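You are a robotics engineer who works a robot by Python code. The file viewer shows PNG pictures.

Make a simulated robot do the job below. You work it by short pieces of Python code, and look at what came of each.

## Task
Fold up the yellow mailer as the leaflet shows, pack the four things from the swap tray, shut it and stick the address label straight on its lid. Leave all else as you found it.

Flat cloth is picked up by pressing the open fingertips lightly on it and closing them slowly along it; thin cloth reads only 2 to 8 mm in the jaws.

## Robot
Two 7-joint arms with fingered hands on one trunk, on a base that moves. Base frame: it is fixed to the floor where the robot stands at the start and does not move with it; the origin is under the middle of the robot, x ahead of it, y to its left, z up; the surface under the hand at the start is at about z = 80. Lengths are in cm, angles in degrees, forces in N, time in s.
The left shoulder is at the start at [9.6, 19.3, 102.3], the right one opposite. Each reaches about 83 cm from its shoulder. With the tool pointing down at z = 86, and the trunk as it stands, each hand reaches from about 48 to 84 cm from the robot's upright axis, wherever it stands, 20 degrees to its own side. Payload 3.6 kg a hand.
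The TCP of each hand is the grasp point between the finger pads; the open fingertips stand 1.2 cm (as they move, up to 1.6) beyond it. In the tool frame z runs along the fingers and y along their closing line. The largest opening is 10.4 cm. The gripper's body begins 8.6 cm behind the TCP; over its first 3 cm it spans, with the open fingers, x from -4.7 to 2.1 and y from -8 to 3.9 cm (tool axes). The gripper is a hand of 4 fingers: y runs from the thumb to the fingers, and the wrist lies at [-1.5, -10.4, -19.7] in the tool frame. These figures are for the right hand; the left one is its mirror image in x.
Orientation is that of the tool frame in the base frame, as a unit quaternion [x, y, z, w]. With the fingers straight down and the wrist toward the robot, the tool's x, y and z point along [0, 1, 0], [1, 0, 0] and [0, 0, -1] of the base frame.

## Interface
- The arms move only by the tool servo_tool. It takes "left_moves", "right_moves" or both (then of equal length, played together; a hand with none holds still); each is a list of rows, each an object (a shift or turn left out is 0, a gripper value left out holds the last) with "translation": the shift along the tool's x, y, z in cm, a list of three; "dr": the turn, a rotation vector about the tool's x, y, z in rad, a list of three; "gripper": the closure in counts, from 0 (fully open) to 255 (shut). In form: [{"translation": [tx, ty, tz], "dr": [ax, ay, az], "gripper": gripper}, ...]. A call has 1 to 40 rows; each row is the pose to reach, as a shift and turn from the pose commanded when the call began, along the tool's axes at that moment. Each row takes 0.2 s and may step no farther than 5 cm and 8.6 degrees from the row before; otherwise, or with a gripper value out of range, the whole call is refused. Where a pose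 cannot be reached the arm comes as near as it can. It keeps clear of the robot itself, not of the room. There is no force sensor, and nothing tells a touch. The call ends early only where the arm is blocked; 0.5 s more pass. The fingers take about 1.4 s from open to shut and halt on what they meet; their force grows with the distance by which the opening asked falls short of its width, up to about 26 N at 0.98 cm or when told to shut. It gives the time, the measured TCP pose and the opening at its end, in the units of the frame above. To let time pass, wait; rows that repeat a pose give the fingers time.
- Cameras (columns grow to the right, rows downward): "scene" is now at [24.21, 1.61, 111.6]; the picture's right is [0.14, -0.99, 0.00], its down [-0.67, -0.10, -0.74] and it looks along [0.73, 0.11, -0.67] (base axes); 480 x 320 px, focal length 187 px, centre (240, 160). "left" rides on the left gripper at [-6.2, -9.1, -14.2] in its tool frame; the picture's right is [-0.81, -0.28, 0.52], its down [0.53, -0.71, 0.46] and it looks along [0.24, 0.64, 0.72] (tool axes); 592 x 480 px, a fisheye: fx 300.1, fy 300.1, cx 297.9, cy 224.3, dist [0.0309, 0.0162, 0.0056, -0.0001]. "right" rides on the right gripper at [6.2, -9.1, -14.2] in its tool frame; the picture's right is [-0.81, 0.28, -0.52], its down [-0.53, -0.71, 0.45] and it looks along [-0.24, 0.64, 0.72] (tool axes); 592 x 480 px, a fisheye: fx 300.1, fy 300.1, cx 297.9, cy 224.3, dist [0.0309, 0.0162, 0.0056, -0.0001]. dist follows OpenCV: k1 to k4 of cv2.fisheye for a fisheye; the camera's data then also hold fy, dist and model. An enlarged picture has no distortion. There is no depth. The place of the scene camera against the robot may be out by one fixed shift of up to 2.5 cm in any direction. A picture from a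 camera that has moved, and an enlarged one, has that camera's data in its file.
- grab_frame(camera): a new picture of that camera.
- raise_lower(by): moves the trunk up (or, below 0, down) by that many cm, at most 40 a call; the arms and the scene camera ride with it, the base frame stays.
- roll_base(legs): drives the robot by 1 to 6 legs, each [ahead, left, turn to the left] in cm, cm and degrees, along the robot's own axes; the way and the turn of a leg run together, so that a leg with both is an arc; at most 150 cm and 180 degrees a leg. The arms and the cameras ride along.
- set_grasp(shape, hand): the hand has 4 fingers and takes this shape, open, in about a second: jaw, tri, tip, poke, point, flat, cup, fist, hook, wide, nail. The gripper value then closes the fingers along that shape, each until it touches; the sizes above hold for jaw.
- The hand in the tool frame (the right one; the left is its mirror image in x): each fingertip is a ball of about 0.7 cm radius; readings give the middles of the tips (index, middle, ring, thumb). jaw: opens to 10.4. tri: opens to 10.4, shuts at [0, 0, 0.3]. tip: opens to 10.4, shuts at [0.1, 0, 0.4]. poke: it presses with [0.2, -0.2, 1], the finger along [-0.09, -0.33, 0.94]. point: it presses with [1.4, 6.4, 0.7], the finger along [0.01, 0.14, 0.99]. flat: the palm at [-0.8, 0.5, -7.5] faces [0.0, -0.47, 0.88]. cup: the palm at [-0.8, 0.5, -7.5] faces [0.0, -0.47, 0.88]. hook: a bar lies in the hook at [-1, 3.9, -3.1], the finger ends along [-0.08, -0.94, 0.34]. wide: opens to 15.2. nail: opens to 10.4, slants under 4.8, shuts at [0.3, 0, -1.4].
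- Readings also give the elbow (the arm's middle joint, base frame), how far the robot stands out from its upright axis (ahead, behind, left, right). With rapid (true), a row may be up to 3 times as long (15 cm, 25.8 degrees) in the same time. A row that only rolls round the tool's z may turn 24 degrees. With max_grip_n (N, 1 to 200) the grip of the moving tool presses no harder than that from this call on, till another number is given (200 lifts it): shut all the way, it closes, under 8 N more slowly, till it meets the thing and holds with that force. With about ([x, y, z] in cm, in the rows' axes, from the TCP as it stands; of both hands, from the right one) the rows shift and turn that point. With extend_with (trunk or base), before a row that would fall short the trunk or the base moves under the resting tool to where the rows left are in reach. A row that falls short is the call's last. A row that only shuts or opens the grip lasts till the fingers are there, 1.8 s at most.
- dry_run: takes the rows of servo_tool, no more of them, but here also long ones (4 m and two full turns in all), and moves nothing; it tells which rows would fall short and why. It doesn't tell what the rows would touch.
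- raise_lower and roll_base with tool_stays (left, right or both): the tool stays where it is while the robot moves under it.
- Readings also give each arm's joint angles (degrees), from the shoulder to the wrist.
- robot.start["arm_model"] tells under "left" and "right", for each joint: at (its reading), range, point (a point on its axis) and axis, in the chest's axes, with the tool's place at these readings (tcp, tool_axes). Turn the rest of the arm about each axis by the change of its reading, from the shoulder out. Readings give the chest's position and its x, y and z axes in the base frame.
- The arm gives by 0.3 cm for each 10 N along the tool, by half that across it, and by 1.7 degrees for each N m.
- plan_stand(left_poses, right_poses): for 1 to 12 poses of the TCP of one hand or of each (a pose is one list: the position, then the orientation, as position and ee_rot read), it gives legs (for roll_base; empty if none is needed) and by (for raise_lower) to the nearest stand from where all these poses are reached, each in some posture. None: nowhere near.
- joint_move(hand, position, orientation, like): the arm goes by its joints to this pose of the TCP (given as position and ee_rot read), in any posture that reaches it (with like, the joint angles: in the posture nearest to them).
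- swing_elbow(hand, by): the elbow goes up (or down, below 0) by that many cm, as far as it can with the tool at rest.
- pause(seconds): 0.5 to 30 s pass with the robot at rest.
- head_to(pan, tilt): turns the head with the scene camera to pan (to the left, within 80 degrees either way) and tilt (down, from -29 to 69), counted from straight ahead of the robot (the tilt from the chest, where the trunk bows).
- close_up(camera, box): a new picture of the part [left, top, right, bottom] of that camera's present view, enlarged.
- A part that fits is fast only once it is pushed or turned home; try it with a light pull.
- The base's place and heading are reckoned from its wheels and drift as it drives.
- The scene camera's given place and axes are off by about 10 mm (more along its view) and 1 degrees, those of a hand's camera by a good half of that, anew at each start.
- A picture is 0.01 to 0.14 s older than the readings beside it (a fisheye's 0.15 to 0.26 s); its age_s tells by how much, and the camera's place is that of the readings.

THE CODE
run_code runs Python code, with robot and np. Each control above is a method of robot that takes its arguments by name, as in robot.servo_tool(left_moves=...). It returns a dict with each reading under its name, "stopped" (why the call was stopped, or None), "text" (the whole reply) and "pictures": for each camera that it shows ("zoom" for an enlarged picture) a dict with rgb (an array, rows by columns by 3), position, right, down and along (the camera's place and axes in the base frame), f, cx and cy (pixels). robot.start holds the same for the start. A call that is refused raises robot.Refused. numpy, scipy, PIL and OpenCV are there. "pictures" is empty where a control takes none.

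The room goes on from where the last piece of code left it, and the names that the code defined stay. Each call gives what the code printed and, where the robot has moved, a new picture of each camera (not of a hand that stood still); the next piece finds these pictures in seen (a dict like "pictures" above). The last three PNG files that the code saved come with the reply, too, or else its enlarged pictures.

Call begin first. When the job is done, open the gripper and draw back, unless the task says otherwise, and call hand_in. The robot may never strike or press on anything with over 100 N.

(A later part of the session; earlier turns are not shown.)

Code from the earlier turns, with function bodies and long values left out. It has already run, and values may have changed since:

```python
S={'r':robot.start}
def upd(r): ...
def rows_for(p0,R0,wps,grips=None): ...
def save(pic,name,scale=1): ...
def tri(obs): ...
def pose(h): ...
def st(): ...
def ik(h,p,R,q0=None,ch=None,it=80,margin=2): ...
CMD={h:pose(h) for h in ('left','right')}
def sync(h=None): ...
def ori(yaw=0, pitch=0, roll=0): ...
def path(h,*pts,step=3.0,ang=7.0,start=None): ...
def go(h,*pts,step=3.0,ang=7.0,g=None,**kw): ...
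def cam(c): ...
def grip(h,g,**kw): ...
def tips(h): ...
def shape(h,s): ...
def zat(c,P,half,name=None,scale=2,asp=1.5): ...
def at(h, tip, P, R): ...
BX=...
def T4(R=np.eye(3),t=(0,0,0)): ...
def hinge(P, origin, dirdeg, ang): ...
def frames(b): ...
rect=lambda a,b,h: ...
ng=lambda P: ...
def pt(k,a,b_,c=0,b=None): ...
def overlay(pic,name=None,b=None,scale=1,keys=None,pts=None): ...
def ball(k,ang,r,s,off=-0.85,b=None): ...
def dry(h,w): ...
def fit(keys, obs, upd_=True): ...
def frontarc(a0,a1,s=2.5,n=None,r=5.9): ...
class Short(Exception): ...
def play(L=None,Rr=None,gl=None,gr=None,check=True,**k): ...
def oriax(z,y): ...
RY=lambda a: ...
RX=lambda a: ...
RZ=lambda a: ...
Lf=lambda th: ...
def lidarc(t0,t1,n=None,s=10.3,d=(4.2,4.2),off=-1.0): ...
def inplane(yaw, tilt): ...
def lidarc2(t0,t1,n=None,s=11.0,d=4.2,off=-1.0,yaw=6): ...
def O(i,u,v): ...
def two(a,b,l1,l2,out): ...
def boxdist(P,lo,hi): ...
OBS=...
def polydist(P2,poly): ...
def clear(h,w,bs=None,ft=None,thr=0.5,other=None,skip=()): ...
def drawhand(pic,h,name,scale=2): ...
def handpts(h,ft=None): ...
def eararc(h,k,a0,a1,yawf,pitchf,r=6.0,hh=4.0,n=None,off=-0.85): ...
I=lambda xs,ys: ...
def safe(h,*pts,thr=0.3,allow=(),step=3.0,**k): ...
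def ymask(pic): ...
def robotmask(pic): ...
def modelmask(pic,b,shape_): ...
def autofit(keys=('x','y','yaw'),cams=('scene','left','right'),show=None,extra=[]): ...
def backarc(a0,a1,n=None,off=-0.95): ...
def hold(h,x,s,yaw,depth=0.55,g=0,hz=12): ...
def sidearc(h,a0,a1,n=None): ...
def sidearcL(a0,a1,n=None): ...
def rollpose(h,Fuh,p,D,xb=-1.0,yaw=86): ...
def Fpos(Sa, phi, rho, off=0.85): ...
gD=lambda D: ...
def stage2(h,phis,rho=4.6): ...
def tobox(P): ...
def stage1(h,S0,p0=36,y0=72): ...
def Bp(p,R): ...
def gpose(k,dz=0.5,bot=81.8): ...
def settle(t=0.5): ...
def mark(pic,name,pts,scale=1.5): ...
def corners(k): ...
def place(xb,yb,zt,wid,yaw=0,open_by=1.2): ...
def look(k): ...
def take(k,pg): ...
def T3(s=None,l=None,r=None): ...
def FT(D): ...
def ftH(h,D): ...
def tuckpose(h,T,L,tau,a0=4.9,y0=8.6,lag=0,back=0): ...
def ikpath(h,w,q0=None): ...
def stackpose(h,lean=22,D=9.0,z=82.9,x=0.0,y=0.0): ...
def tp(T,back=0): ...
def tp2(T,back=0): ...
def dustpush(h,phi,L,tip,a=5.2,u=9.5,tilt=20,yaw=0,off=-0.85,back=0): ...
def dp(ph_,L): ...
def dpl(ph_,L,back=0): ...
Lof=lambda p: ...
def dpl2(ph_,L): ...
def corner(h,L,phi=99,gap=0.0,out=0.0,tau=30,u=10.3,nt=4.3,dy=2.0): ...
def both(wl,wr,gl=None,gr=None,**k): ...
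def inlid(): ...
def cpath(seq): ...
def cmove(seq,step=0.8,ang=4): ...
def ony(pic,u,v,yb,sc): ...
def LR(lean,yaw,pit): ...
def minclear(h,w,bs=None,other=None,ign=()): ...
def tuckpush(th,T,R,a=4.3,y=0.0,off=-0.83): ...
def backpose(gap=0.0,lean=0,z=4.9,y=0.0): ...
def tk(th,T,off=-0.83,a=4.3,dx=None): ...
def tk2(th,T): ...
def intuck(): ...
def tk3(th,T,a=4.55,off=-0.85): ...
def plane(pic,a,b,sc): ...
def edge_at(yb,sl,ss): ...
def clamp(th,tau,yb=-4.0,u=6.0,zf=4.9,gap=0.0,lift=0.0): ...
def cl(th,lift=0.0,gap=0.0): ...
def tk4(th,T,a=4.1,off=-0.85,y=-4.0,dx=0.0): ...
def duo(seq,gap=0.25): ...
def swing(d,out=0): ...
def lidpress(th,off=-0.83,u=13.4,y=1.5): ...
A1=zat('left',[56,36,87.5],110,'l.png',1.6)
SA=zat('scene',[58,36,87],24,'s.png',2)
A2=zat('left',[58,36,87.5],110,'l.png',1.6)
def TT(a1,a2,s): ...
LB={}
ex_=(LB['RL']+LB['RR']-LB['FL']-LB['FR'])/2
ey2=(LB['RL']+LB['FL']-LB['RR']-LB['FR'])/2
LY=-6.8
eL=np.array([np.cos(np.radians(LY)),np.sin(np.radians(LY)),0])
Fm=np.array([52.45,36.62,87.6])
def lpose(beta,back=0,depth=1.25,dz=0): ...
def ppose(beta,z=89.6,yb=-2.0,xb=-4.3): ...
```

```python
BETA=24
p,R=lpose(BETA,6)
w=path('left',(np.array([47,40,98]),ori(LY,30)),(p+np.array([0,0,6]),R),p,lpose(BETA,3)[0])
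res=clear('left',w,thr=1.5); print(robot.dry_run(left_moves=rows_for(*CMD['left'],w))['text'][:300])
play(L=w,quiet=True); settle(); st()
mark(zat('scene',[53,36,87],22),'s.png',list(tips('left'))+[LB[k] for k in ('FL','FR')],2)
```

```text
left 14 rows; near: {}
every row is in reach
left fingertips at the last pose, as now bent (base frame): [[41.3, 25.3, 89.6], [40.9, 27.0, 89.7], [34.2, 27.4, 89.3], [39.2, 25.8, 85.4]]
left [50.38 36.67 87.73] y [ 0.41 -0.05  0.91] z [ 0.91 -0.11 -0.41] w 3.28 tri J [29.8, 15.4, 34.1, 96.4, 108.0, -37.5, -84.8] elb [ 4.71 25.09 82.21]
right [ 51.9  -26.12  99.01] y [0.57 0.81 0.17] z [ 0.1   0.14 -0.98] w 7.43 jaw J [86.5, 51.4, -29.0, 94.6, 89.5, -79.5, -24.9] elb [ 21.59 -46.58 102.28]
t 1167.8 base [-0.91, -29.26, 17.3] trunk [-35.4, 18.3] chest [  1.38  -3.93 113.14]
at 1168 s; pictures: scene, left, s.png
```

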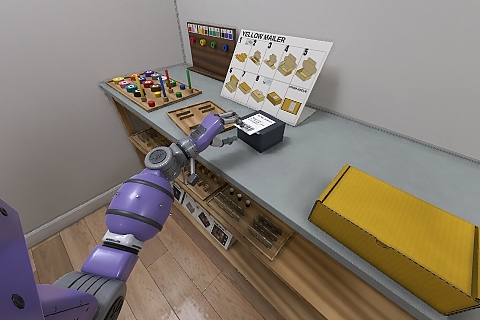

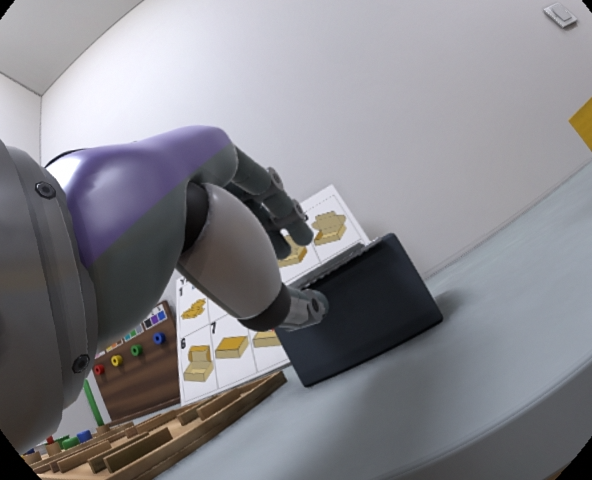

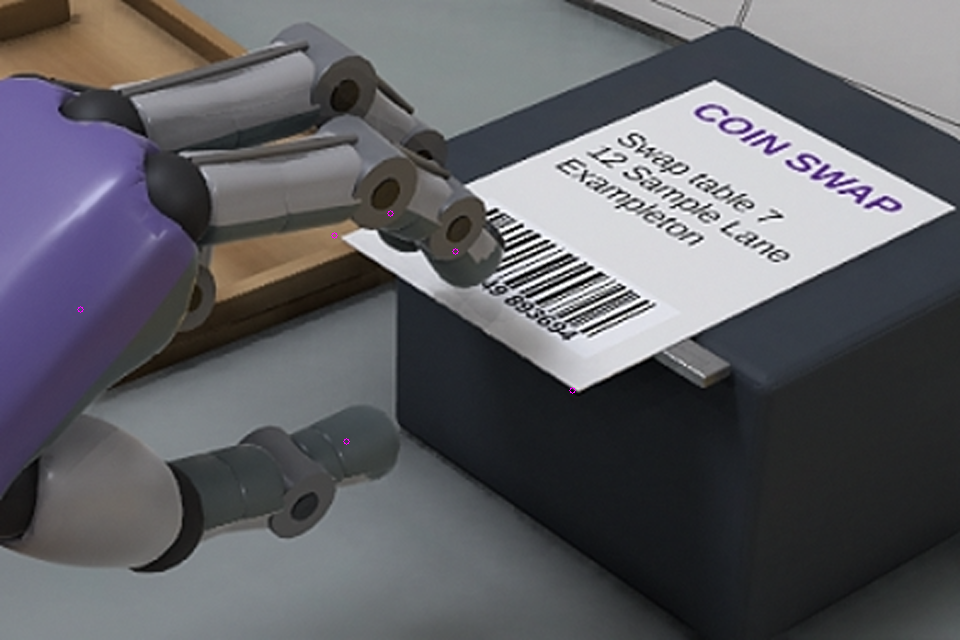

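```python
go('left',lpose(BETA,0,depth=1.5)[0],step=1.0,quiet=True); settle()
zat('left',Fm+eL*1.5,45,'l0.png',1.2)
play(L=[CMD['left']]*5,gl=[195,215,235,255,255],max_grip_n=12,quiet=True); settle(); st(); print(S['r']['left_fingertips'])
zat('left',Fm+eL*1.5,45,'l.png',1.2); zat('scene',[56,36,87],22,'s.png',2)
```

```text
left [53.6  36.44 87.82] y [ 0.4  -0.05  0.91] z [ 0.91 -0.11 -0.41] w 0.87 tri J [35.2, 15.9, 31.5, 91.4, 106.6, -36.7, -86.1] elb [ 7.58 25.05 82.65]
right [ 51.9  -26.12  99.01] y [0.57 0.81 0.17] z [ 0.1   0.14 -0.98] w 7.43 jaw J [86.5, 51.4, -29.0, 94.6, 89.5, -79.5, -24.9] elb [ 21.59 -46.58 102.28]
t 1172.8 base [-0.91, -29.26, 17.3] trunk [-35.4, 18.3] chest [  1.39  -3.93 113.14]
[[-0.86, 0.93, 0.37], [0.93, 0.89, 0.21], [2.66, -0.57, -6.55], [-0.08, -0.42, 0.15]]
at 1173 s; pictures: scene, left, l0.png, l.png, s.png
```

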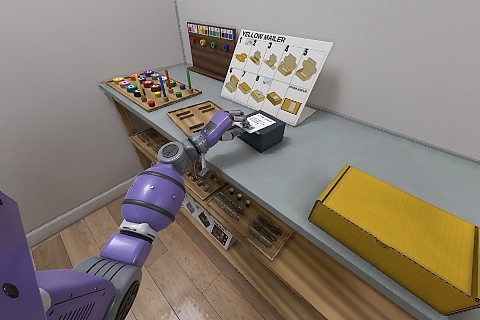

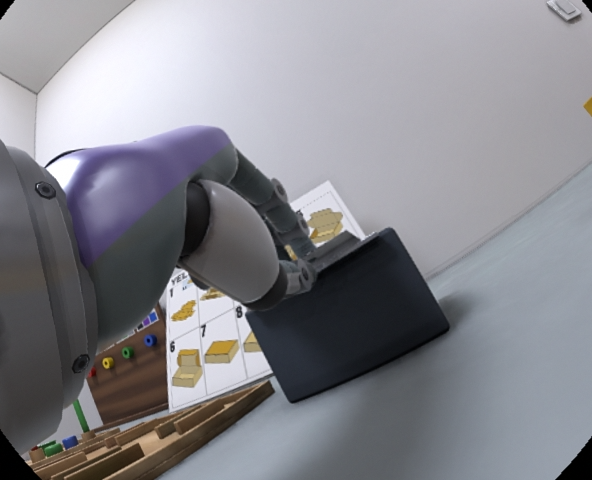

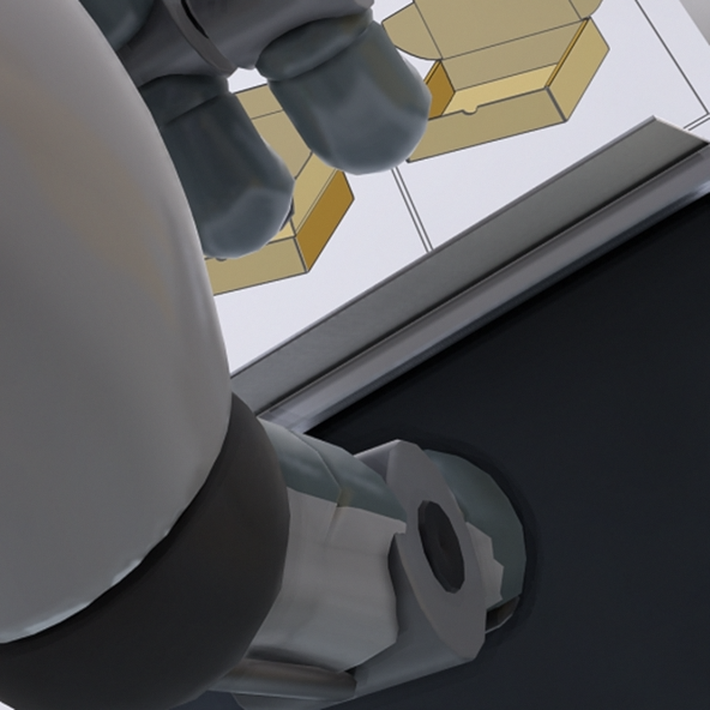

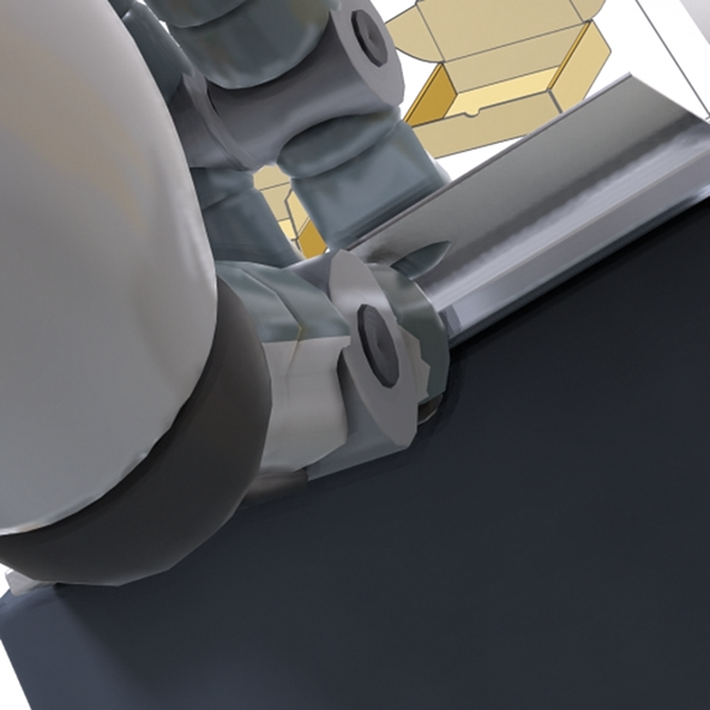

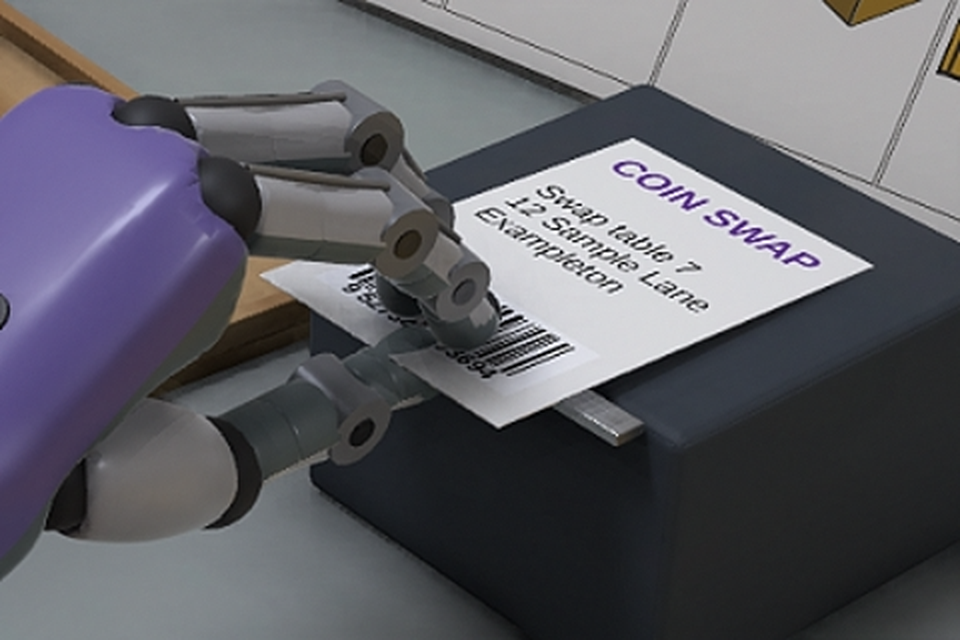

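```python
p0,R0=CMD['left']
go('left',p0+np.array([0,0,1.5]),step=0.4,quiet=True); settle(); print(np.round(pose('left')[0]-CMD['left'][0],2),S['r']['left_fingertips'])
zat('left',Fm+eL*3,70,'l.png',1.2); zat('scene',[57,36,87],24,'s.png',2)
```

```text
[-0.01 -0.07  0.12] [[-0.86, 0.93, 0.37], [0.93, 0.89, 0.21], [2.66, -0.57, -6.55], [-0.08, -0.33, 0.01]]
at 1174 s; pictures: scene, left, l.png, s.png
```

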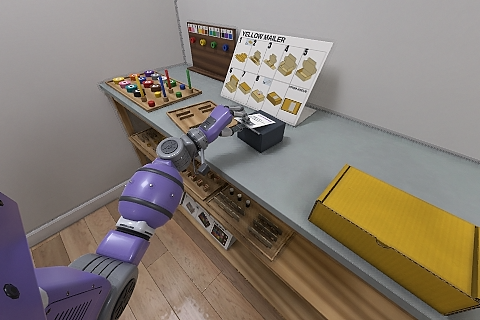

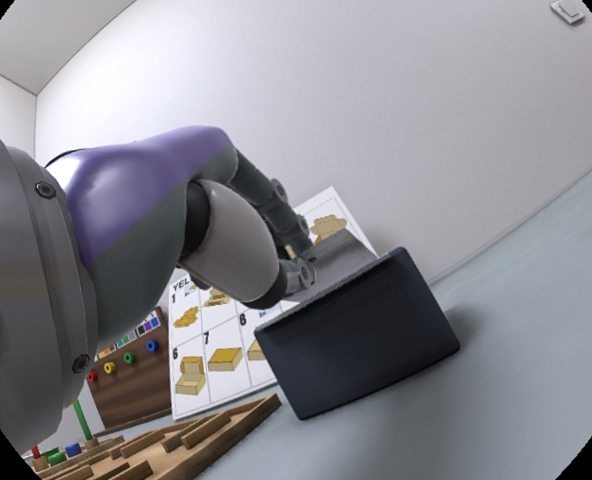

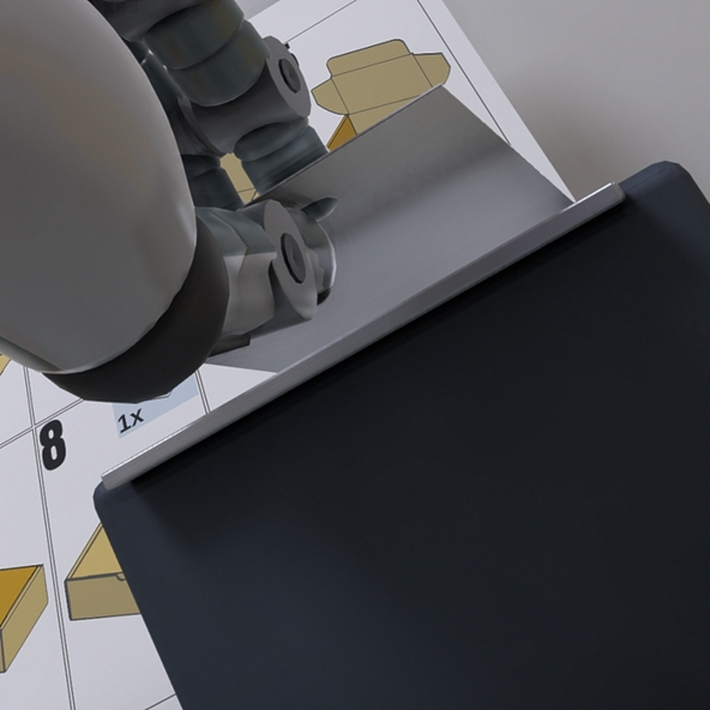

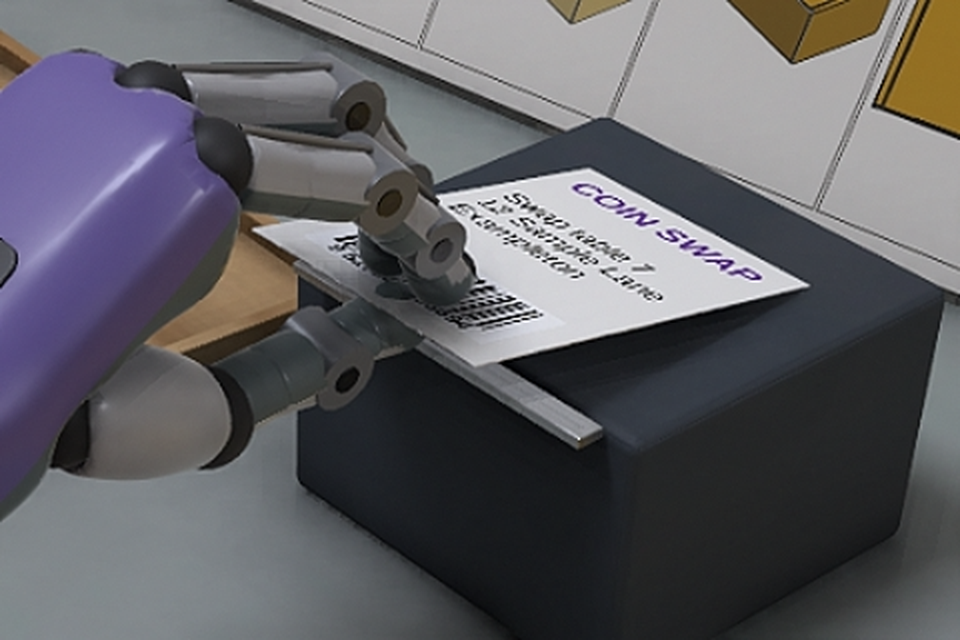

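```python
p0,R0=CMD['left']
go('left',p0+np.array([0.3,0,3]),step=0.6,quiet=True); settle(); zat('scene',[57,36,90],26,'s0.png',1.5)
go('left',p0+np.array([0.3,0,7.5]),step=0.8,quiet=True); settle(); print(np.round(pose('left')[0]-CMD['left'][0],2),S['r']['left_fingertips'])
B1=zat('left',tips('left')[3]+eL*4,100,'l.png',1.5); SB=zat('scene',[57,36,94],26,'s.png',2)
```

```text
[ 0.04 -0.09 -0.15] [[-0.86, 0.93, 0.37], [0.93, 0.89, 0.21], [2.66, -0.57, -6.55], [-0.09, -0.19, 0.04]]
at 1178 s; pictures: scene, left, s0.png, l.png, s.png
```

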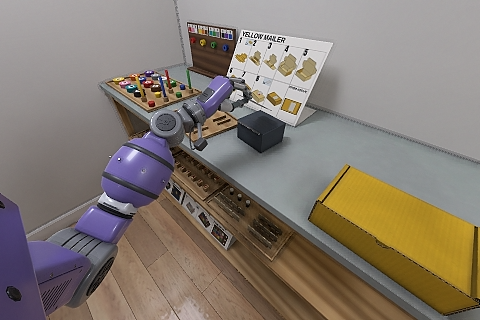

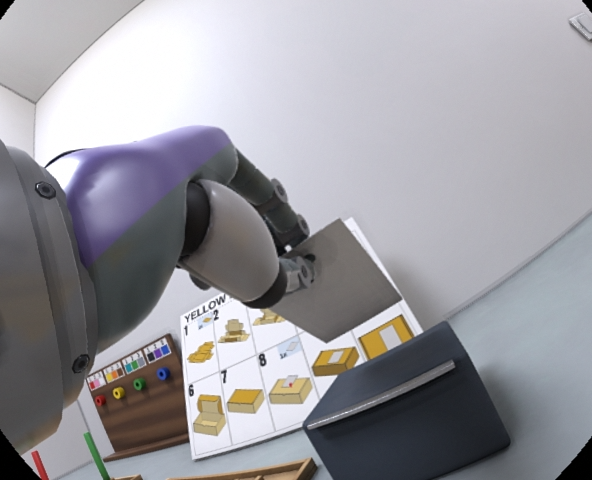

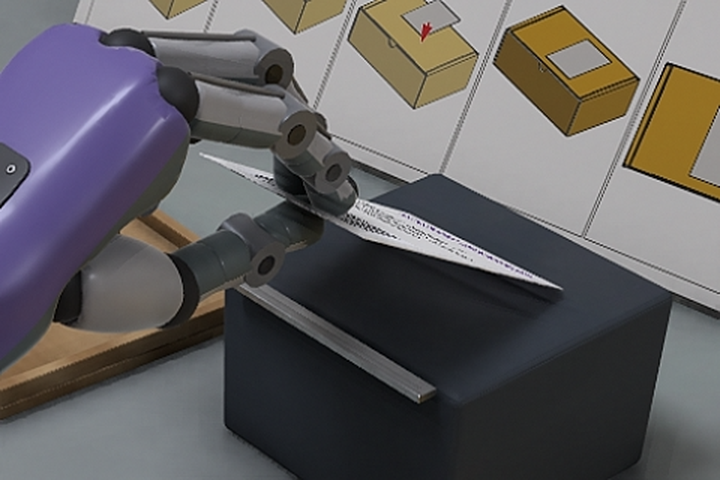

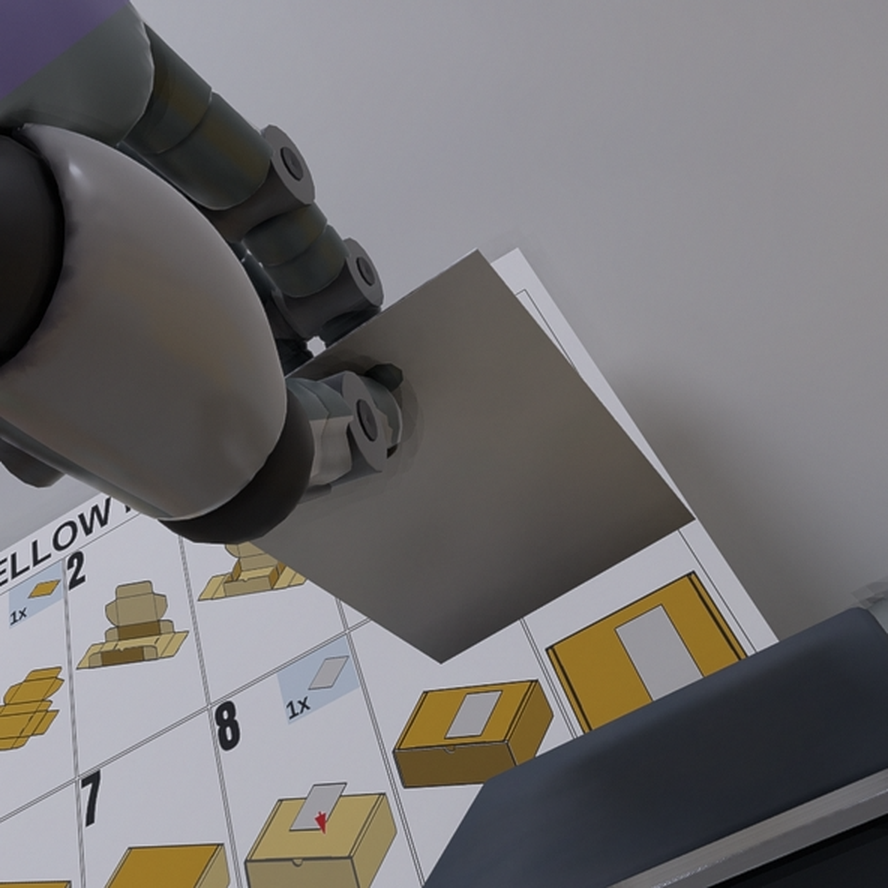

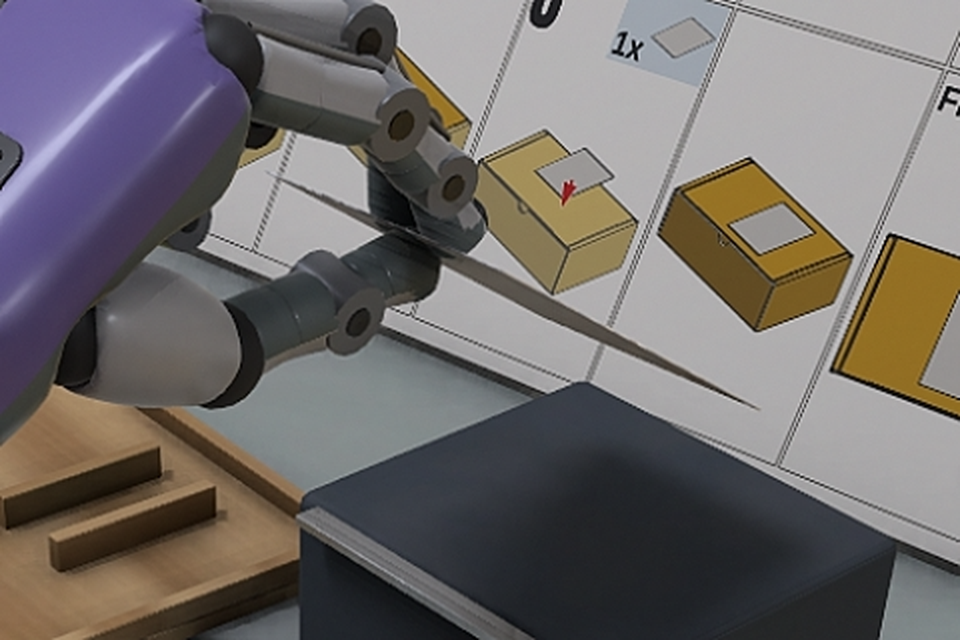

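```python
play(L=[CMD['left']]*2,gl=255,max_grip_n=5,quiet=True); settle(1.0); print(S['r']['left_fingertips'],S['r']['left_gripper_width'])
B1=zat('left',tips('left')[3]+eL*4-np.array([0,0,2]),100,'l.png',1.5); SB=zat('scene',[57,36,94],26,'s.png',2)
```

```text
[[-0.9, 0.95, 0.38], [0.86, 0.87, 0.25], [2.53, -0.41, -6.51], [-0.1, -0.35, 0.13]] 0.5
at 1180 s; pictures: scene, left, l.png, s.png
```

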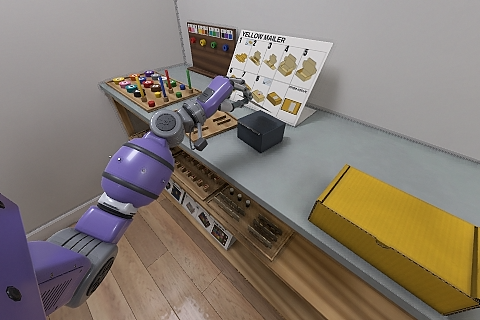

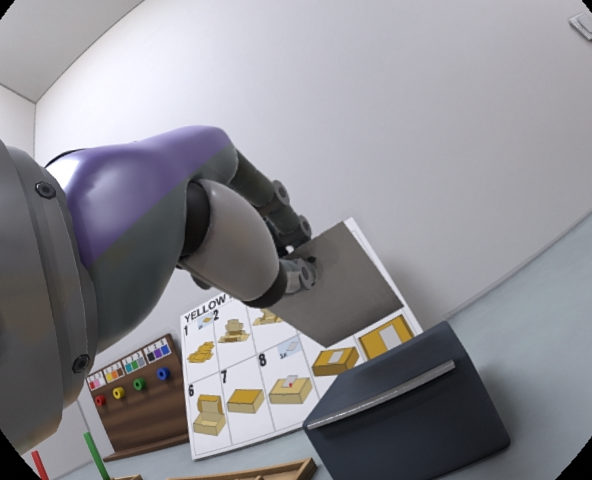

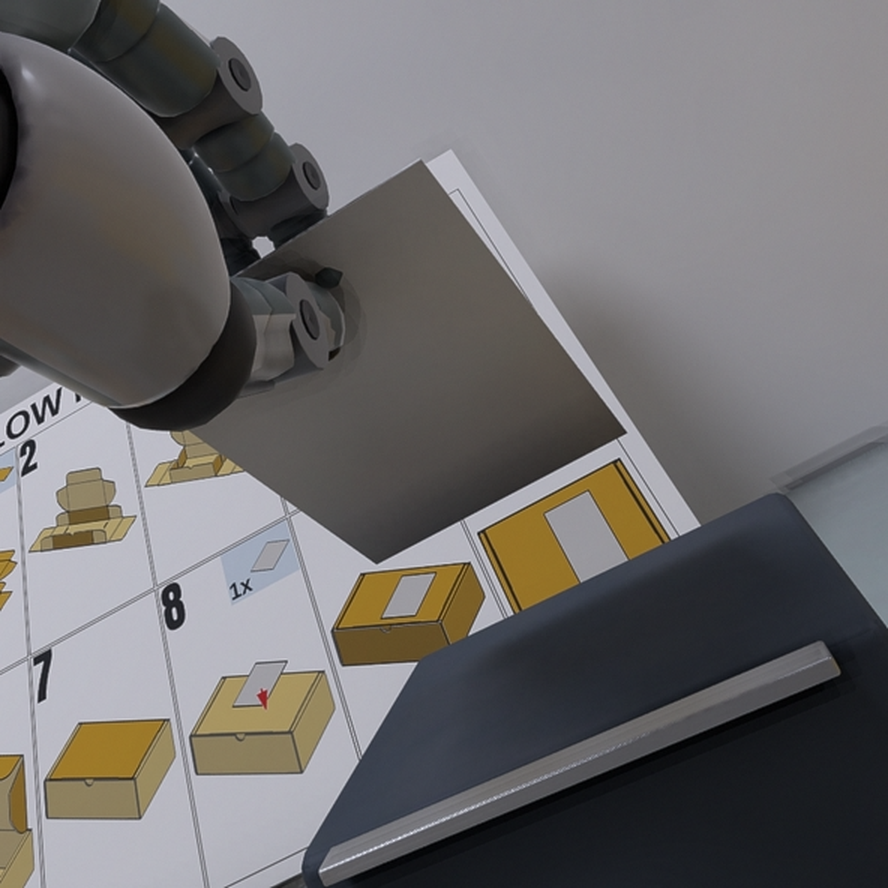

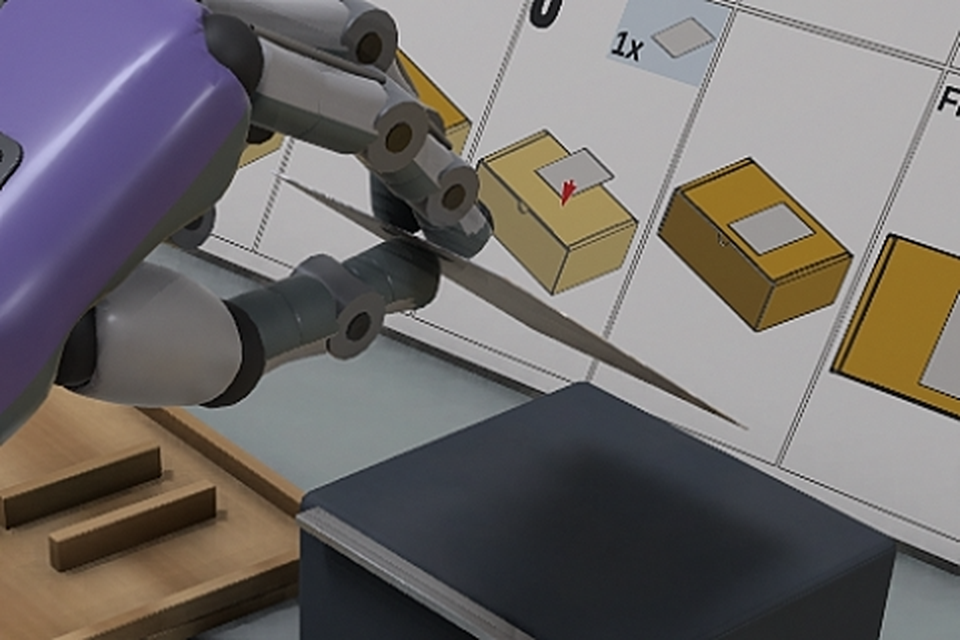

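```python
p0,R0=CMD['left']
go('left',p0+np.array([-1,0,2.5]),step=1.0,quiet=True)
safe('right',(np.array([52,-10,102]),ori(60,10)),quiet=True,thr=2)
upd(robot.roll_base(legs=[[0,-18,0]])); sync(); upd(robot.head_to(pan=22,tilt=46)); settle(); st()
pics=autofit(('x','y','yaw'),cams=('scene','right'),show=('scene','right'))
P=pt('floor',-2.4,-2.0,0); P[2]=95.5
w=path('left',(np.array([50.5,5,98.5]),ori(BX['yaw'],90-BETA)),at('left',[0,0,0.3],P,ori(BX['yaw'],90-BETA)),step=2.0)
clear('left',w,thr=2); print(robot.dry_run(left_moves=rows_for(*CMD['left'],w))['text'][:300])
```

```text
right 6 rows; near: {}
left [53.08 18.17 99.17] y [ 0.41 -0.05  0.91] z [ 0.91 -0.11 -0.41] w 0.5 tri J [31.8, 31.5, 26.2, 106.9, 87.9, -24.7, -48.5] elb [ 6.   14.63 86.05]
right [ 52.01 -28.1  102.11] y [0.49 0.85 0.17] z [ 0.08  0.15 -0.99] w 7.43 jaw J [97.0, 32.8, -38.9, 97.8, 78.4, -81.3, -8.7] elb [ 28.97 -56.68 103.15]
t 1186.9 base [4.52, -46.36, 17.2] trunk [-35.4, 18.3] chest [  1.52 -22.14 113.14]
{'x': 51.37, 'y': -4.48, 'yaw': -2.12}
left 13 rows; near: {}
every row is in reach
left fingertips at the last pose, as now bent (base frame): [[51.5, -16.6, 96.2], [51.0, -15.0, 96.4], [44.1, -15.1, 97.9], [50.6, -16.2, 95.2]]
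at 1187 s; pictures: scene, right, left, fit.png
```

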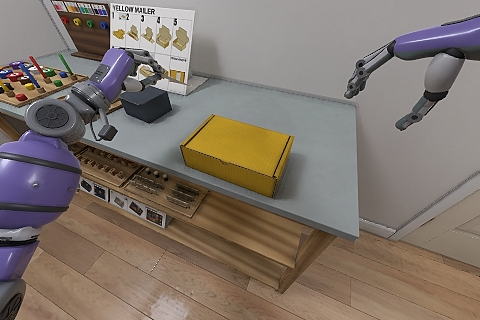

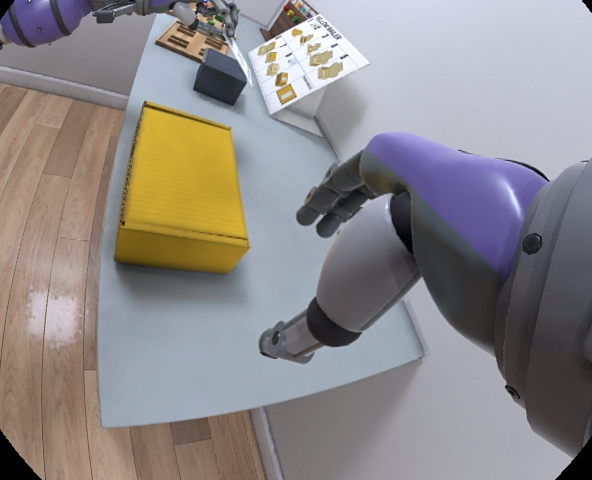

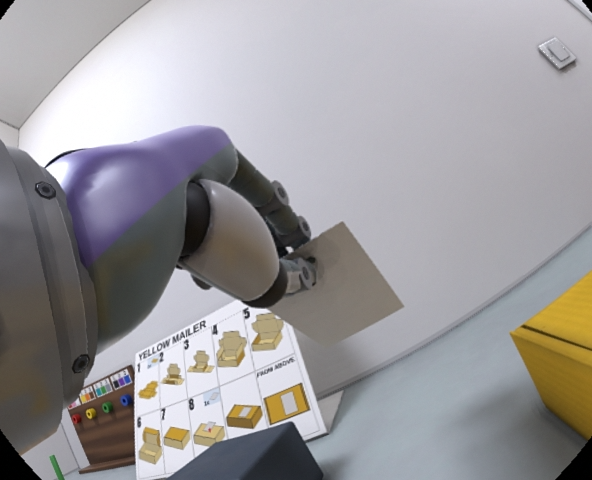

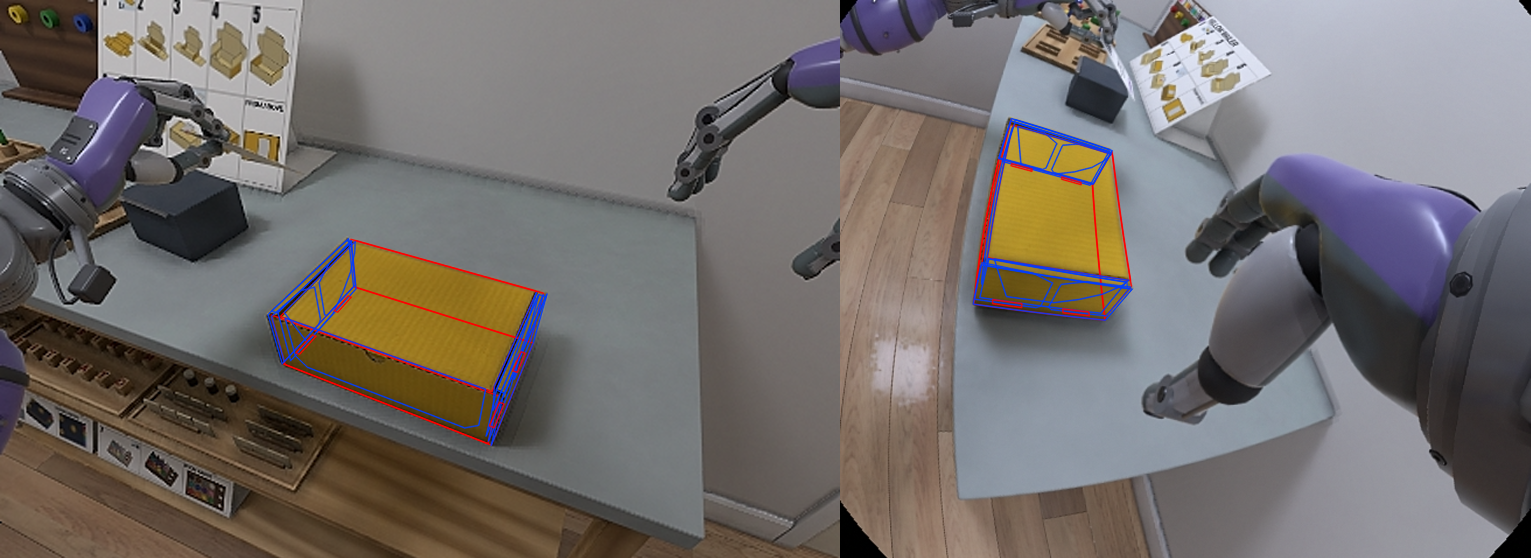

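```python
play(L=w,quiet=True)
shape('right','poke')
safe('right',(np.array([60,-15,99]),ori(62,5)),quiet=True,thr=2); settle(1.0); st()
C0=pt('floor',0,-2,8)
ZR=zat('right',C0,120,'r.png',1.7); ZS=zat('scene',C0,45,'s.png',2.2); ZL=zat('left',tips('left')[3]+np.array([4,0,-2.5]),110,'l.png',1.5)
```

```text
right 6 rows; near: {}
left [48.45 -6.45 95.5 ] y [ 0.41 -0.02  0.91] z [ 0.91 -0.04 -0.41] w 0.5 tri J [21.2, -3.8, -0.7, 133.0, 9.9, -20.3, -12.5] elb [ 0.76 -4.76 80.78]
right [ 60.13 -15.15  99.11] y [0.47 0.88 0.09] z [ 0.04  0.08 -1.  ] w 0.0 poke J [108.0, 6.5, -48.7, 61.4, 69.6, -75.8, -18.4] elb [ 33.97 -42.77 106.82]
t 1194.4 base [4.52, -46.36, 17.2] trunk [-35.4, 18.3] chest [  1.51 -22.14 113.17]
at 1194 s; pictures: scene, right, left, r.png, s.png, l.png
```

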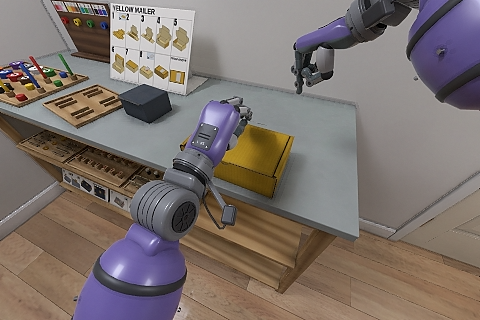

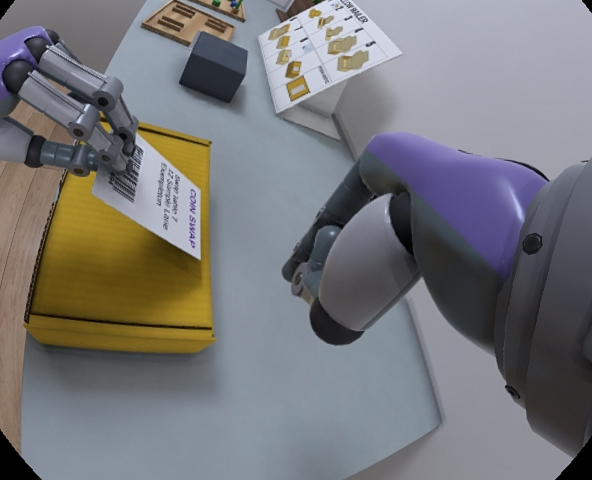

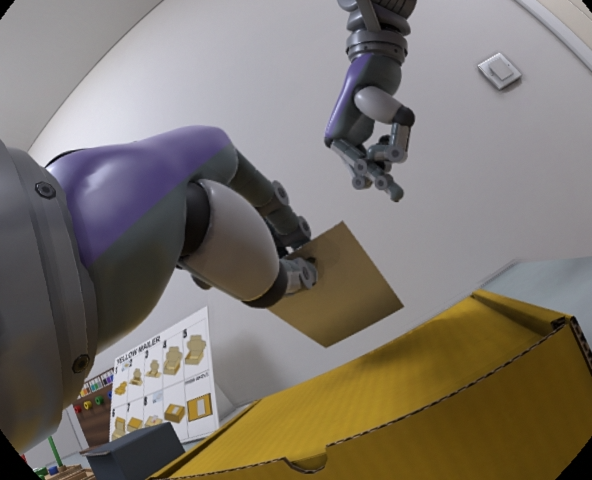

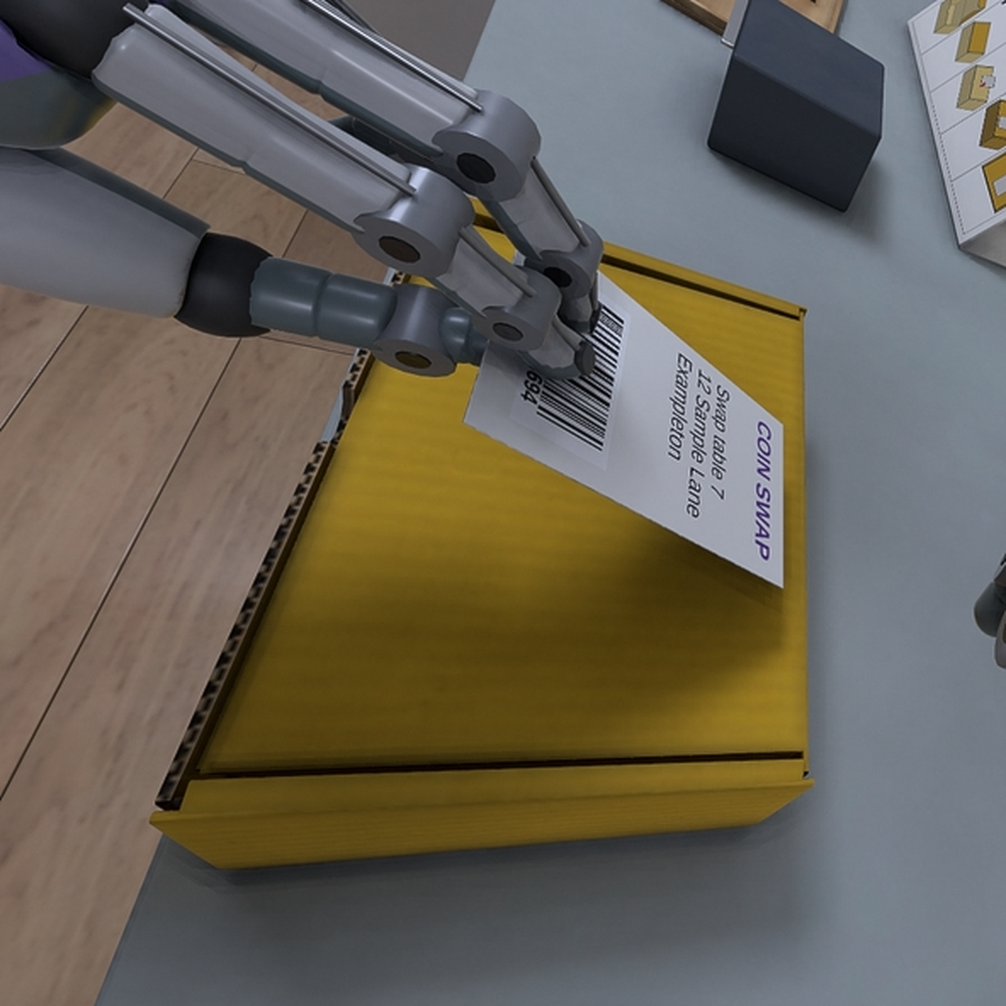

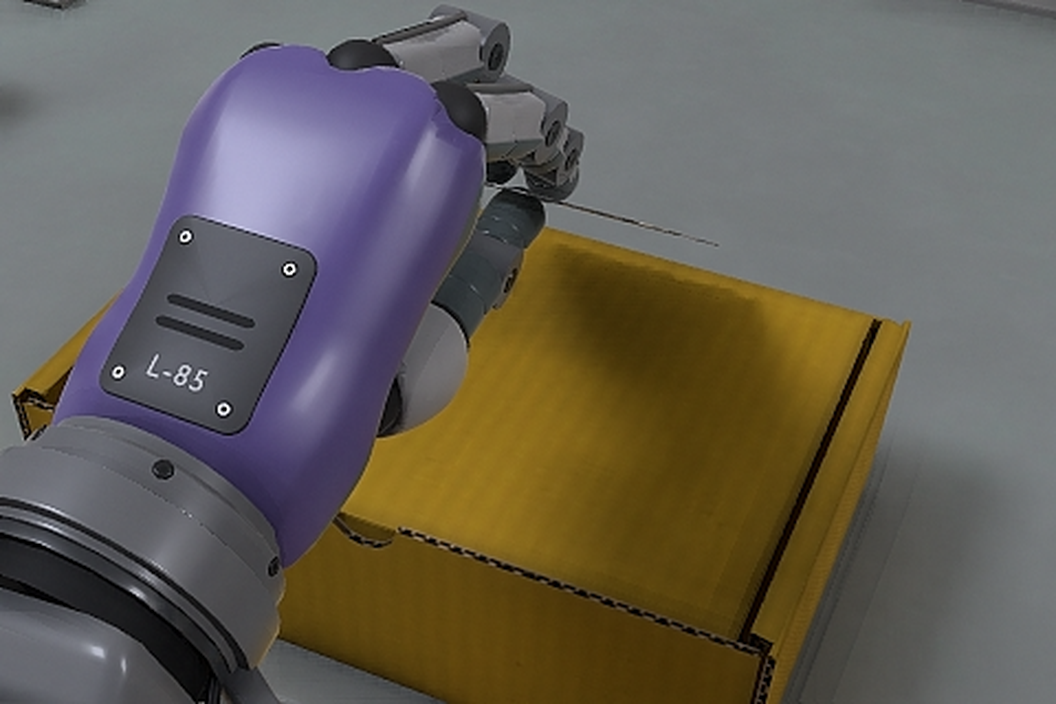

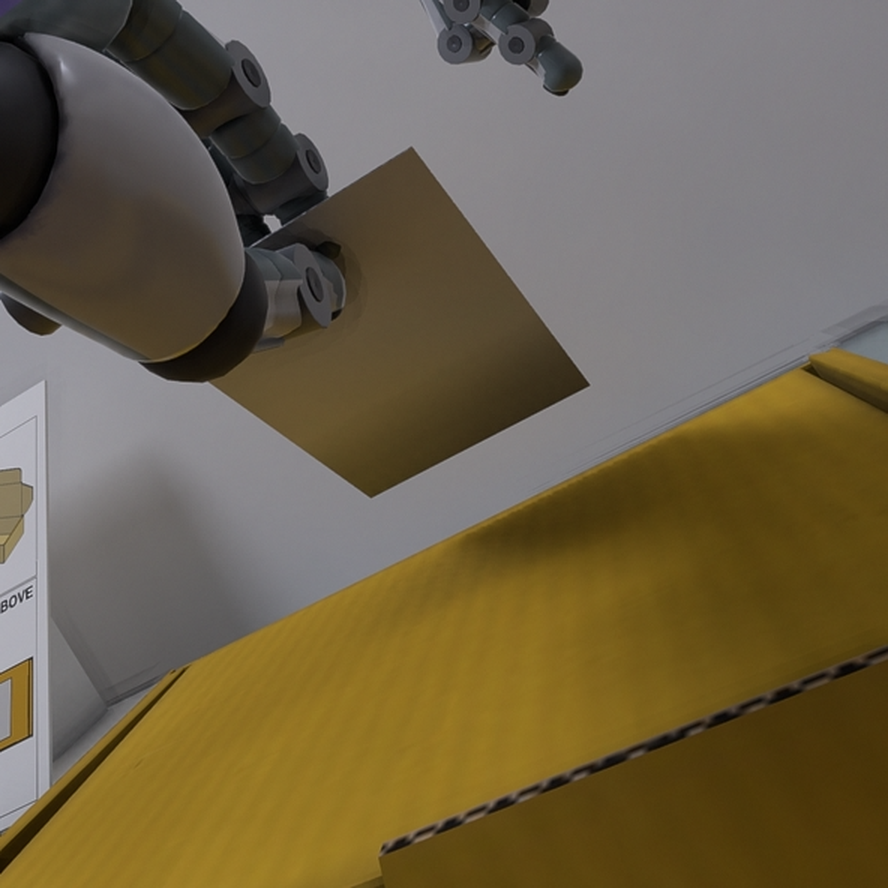

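```python
def T2(r,l):
    P,res=tri([(ZR,(r[0]+.5)/1.7-.5,(r[1]+.5)/1.7-.5),(ZL,(l[0]+.5)/1.5-.5,(l[1]+.5)/1.5-.5)]); return P,round(res[0],2)
Q={}
for n,a in dict(RR=((783,588),(590,384)),RL=((783,426),(371,498)),FR=((464,421),(412,147)),lidR=((802,752),(800,367)),lidL=((803,319),(188,669))).items():
    P,r=T2(*a); Q[n]=P; print(n,np.round(P,2),np.round(tobox(P),2),r)
def report(Q):
    e=Q['lidL']-Q['lidR']; eyb=e/np.linalg.norm(e); ez=np.array([0,0,1.]); exb=np.cross(eyb,ez); exb/=np.linalg.norm(exb); ez=np.cross(exb,eyb); O=(Q['lidL']+Q['lidR'])/2
    M=np.stack([exb,eyb,ez],1); q={k:(v-O)@M for k,v in Q.items()}
    print('lid width',np.linalg.norm(e).round(2),'yaw',np.degrees(np.arctan2(exb[1],exb[0])).round(2),{k:np.round(v,2).tolist() for k,v in q.items()})
    r=q['RL']-q['RR']; s=q['RR']-q['FR']
    print('rear edge len',np.linalg.norm(r).round(2),'yaw',np.degrees(np.arctan2(-r[0],r[1])).round(2),'roll',np.degrees(np.arctan2(r[2],r[1])).round(2),'side len',np.linalg.norm(s).round(2),'side yaw',np.degrees(np.arctan2(s[1],s[0])).round(2),'slope',np.degrees(np.arctan2(-s[2],np.hypot(s[0],s[1]))).round(1),'rear mid',np.round((q['RL']+q['RR'])/2,2))
    return q,M,O
q,Mb,Ob=report(Q)
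```

```text
RR [ 57.07 -10.28  90.07] [ 5.91 -5.58  9.95] 0.02
RL [57.21 -2.69 90.02] [5.77 2.01 9.9 ] 0.01
FR [ 47.88 -10.13  96.72] [-3.28 -5.78 16.6 ] 0.03
lidR [ 58.39 -15.51  87.76] [  7.42 -10.76   7.64] 0.0
lidL [59.19  6.91 87.6 ] [ 7.39 11.67  7.48] 0.01
lid width 22.43 yaw -2.05 {'RR': [-1.5, -6.05, 2.34], 'RL': [-1.63, 1.54, 2.36], 'FR': [-10.69, -6.28, 9.0], 'lidR': [-0.0, -11.22, 0.0], 'lidL': [-0.0, 11.22, -0.0]}
rear edge len 7.59 yaw 0.98 roll 0.1 side len 11.35 side yaw 1.45 slope 35.9 rear mid [-1.57 -2.26  2.35]
at 1194 s; pictures: none, as the robot has not moved
```

```python
st()
print(BX)
```

```text
left [48.45 -6.45 95.5 ] y [ 0.41 -0.02  0.91] z [ 0.91 -0.04 -0.41] w 0.5 tri J [21.2, -3.8, -0.7, 133.0, 9.9, -20.3, -12.5] elb [ 0.76 -4.76 80.78]
right [ 60.13 -15.15  99.11] y [0.47 0.88 0.09] z [ 0.04  0.08 -1.  ] w 0.0 poke J [108.0, 6.5, -48.7, 61.4, 69.6, -75.8, -18.4] elb [ 33.97 -42.77 106.82]
t 1194.4 base [4.52, -46.36, 17.2] trunk [-35.4, 18.3] chest [  1.51 -22.14 113.17]
{'x': 51.37465121173683, 'y': -4.4817203240064645, 'yaw': -2.124436243930423, 'F': 90, 'B': 90, 'L': 91, 'T': 90, 'DL': 90, 'DR': 90, 'eFL': 90, 'eFR': 90, 'eBL': 90, 'eBR': 90, 'SL': 90, 'SR': 90, 'PL': 85, 'PR': 85, 'IL': 95, 'IR': 95, 'z': 80.12, 'pitch': 0, 'roll': 0}
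at 1194 s; pictures: none, as the robot has not moved
```

```python
print({k:np.round(v,2).tolist() for k,v in Q.items()})
q,M,O=report(Q)
print(tips('left'),tips('right'))
save(cam('scene'),'a.png',2); save(cam('left'),'b.png',1.6); save(cam('right'),'c.png',1.6)
```

```text
{'RR': [57.07, -10.28, 90.07], 'RL': [57.21, -2.69, 90.02], 'FR': [47.88, -10.13, 96.72], 'lidR': [58.39, -15.51, 87.76], 'lidL': [59.19, 6.91, 87.6]}
lid width 22.43 yaw -2.05 {'RR': [-1.5, -6.05, 2.34], 'RL': [-1.63, 1.54, 2.36], 'FR': [-10.69, -6.28, 9.0], 'lidR': [-0.0, -11.22, 0.0], 'lidL': [-0.0, 11.22, -0.0]}
rear edge len 7.59 yaw 0.98 roll 0.1 side len 11.35 side yaw 1.45 slope 35.9 rear mid [-1.57 -2.26  2.35]
[[49.1  -7.27 96.13]
 [49.07 -5.61 96.19]
 [42.45 -3.67 97.78]
 [48.42 -6.55 95.13]] [[ 59.88 -15.06  98.76]
 [ 60.53 -16.26 103.65]
 [ 61.76 -17.41 104.66]
 [ 59.28 -15.45 103.17]]
at 1194 s; pictures: a.png, b.png, c.png
```

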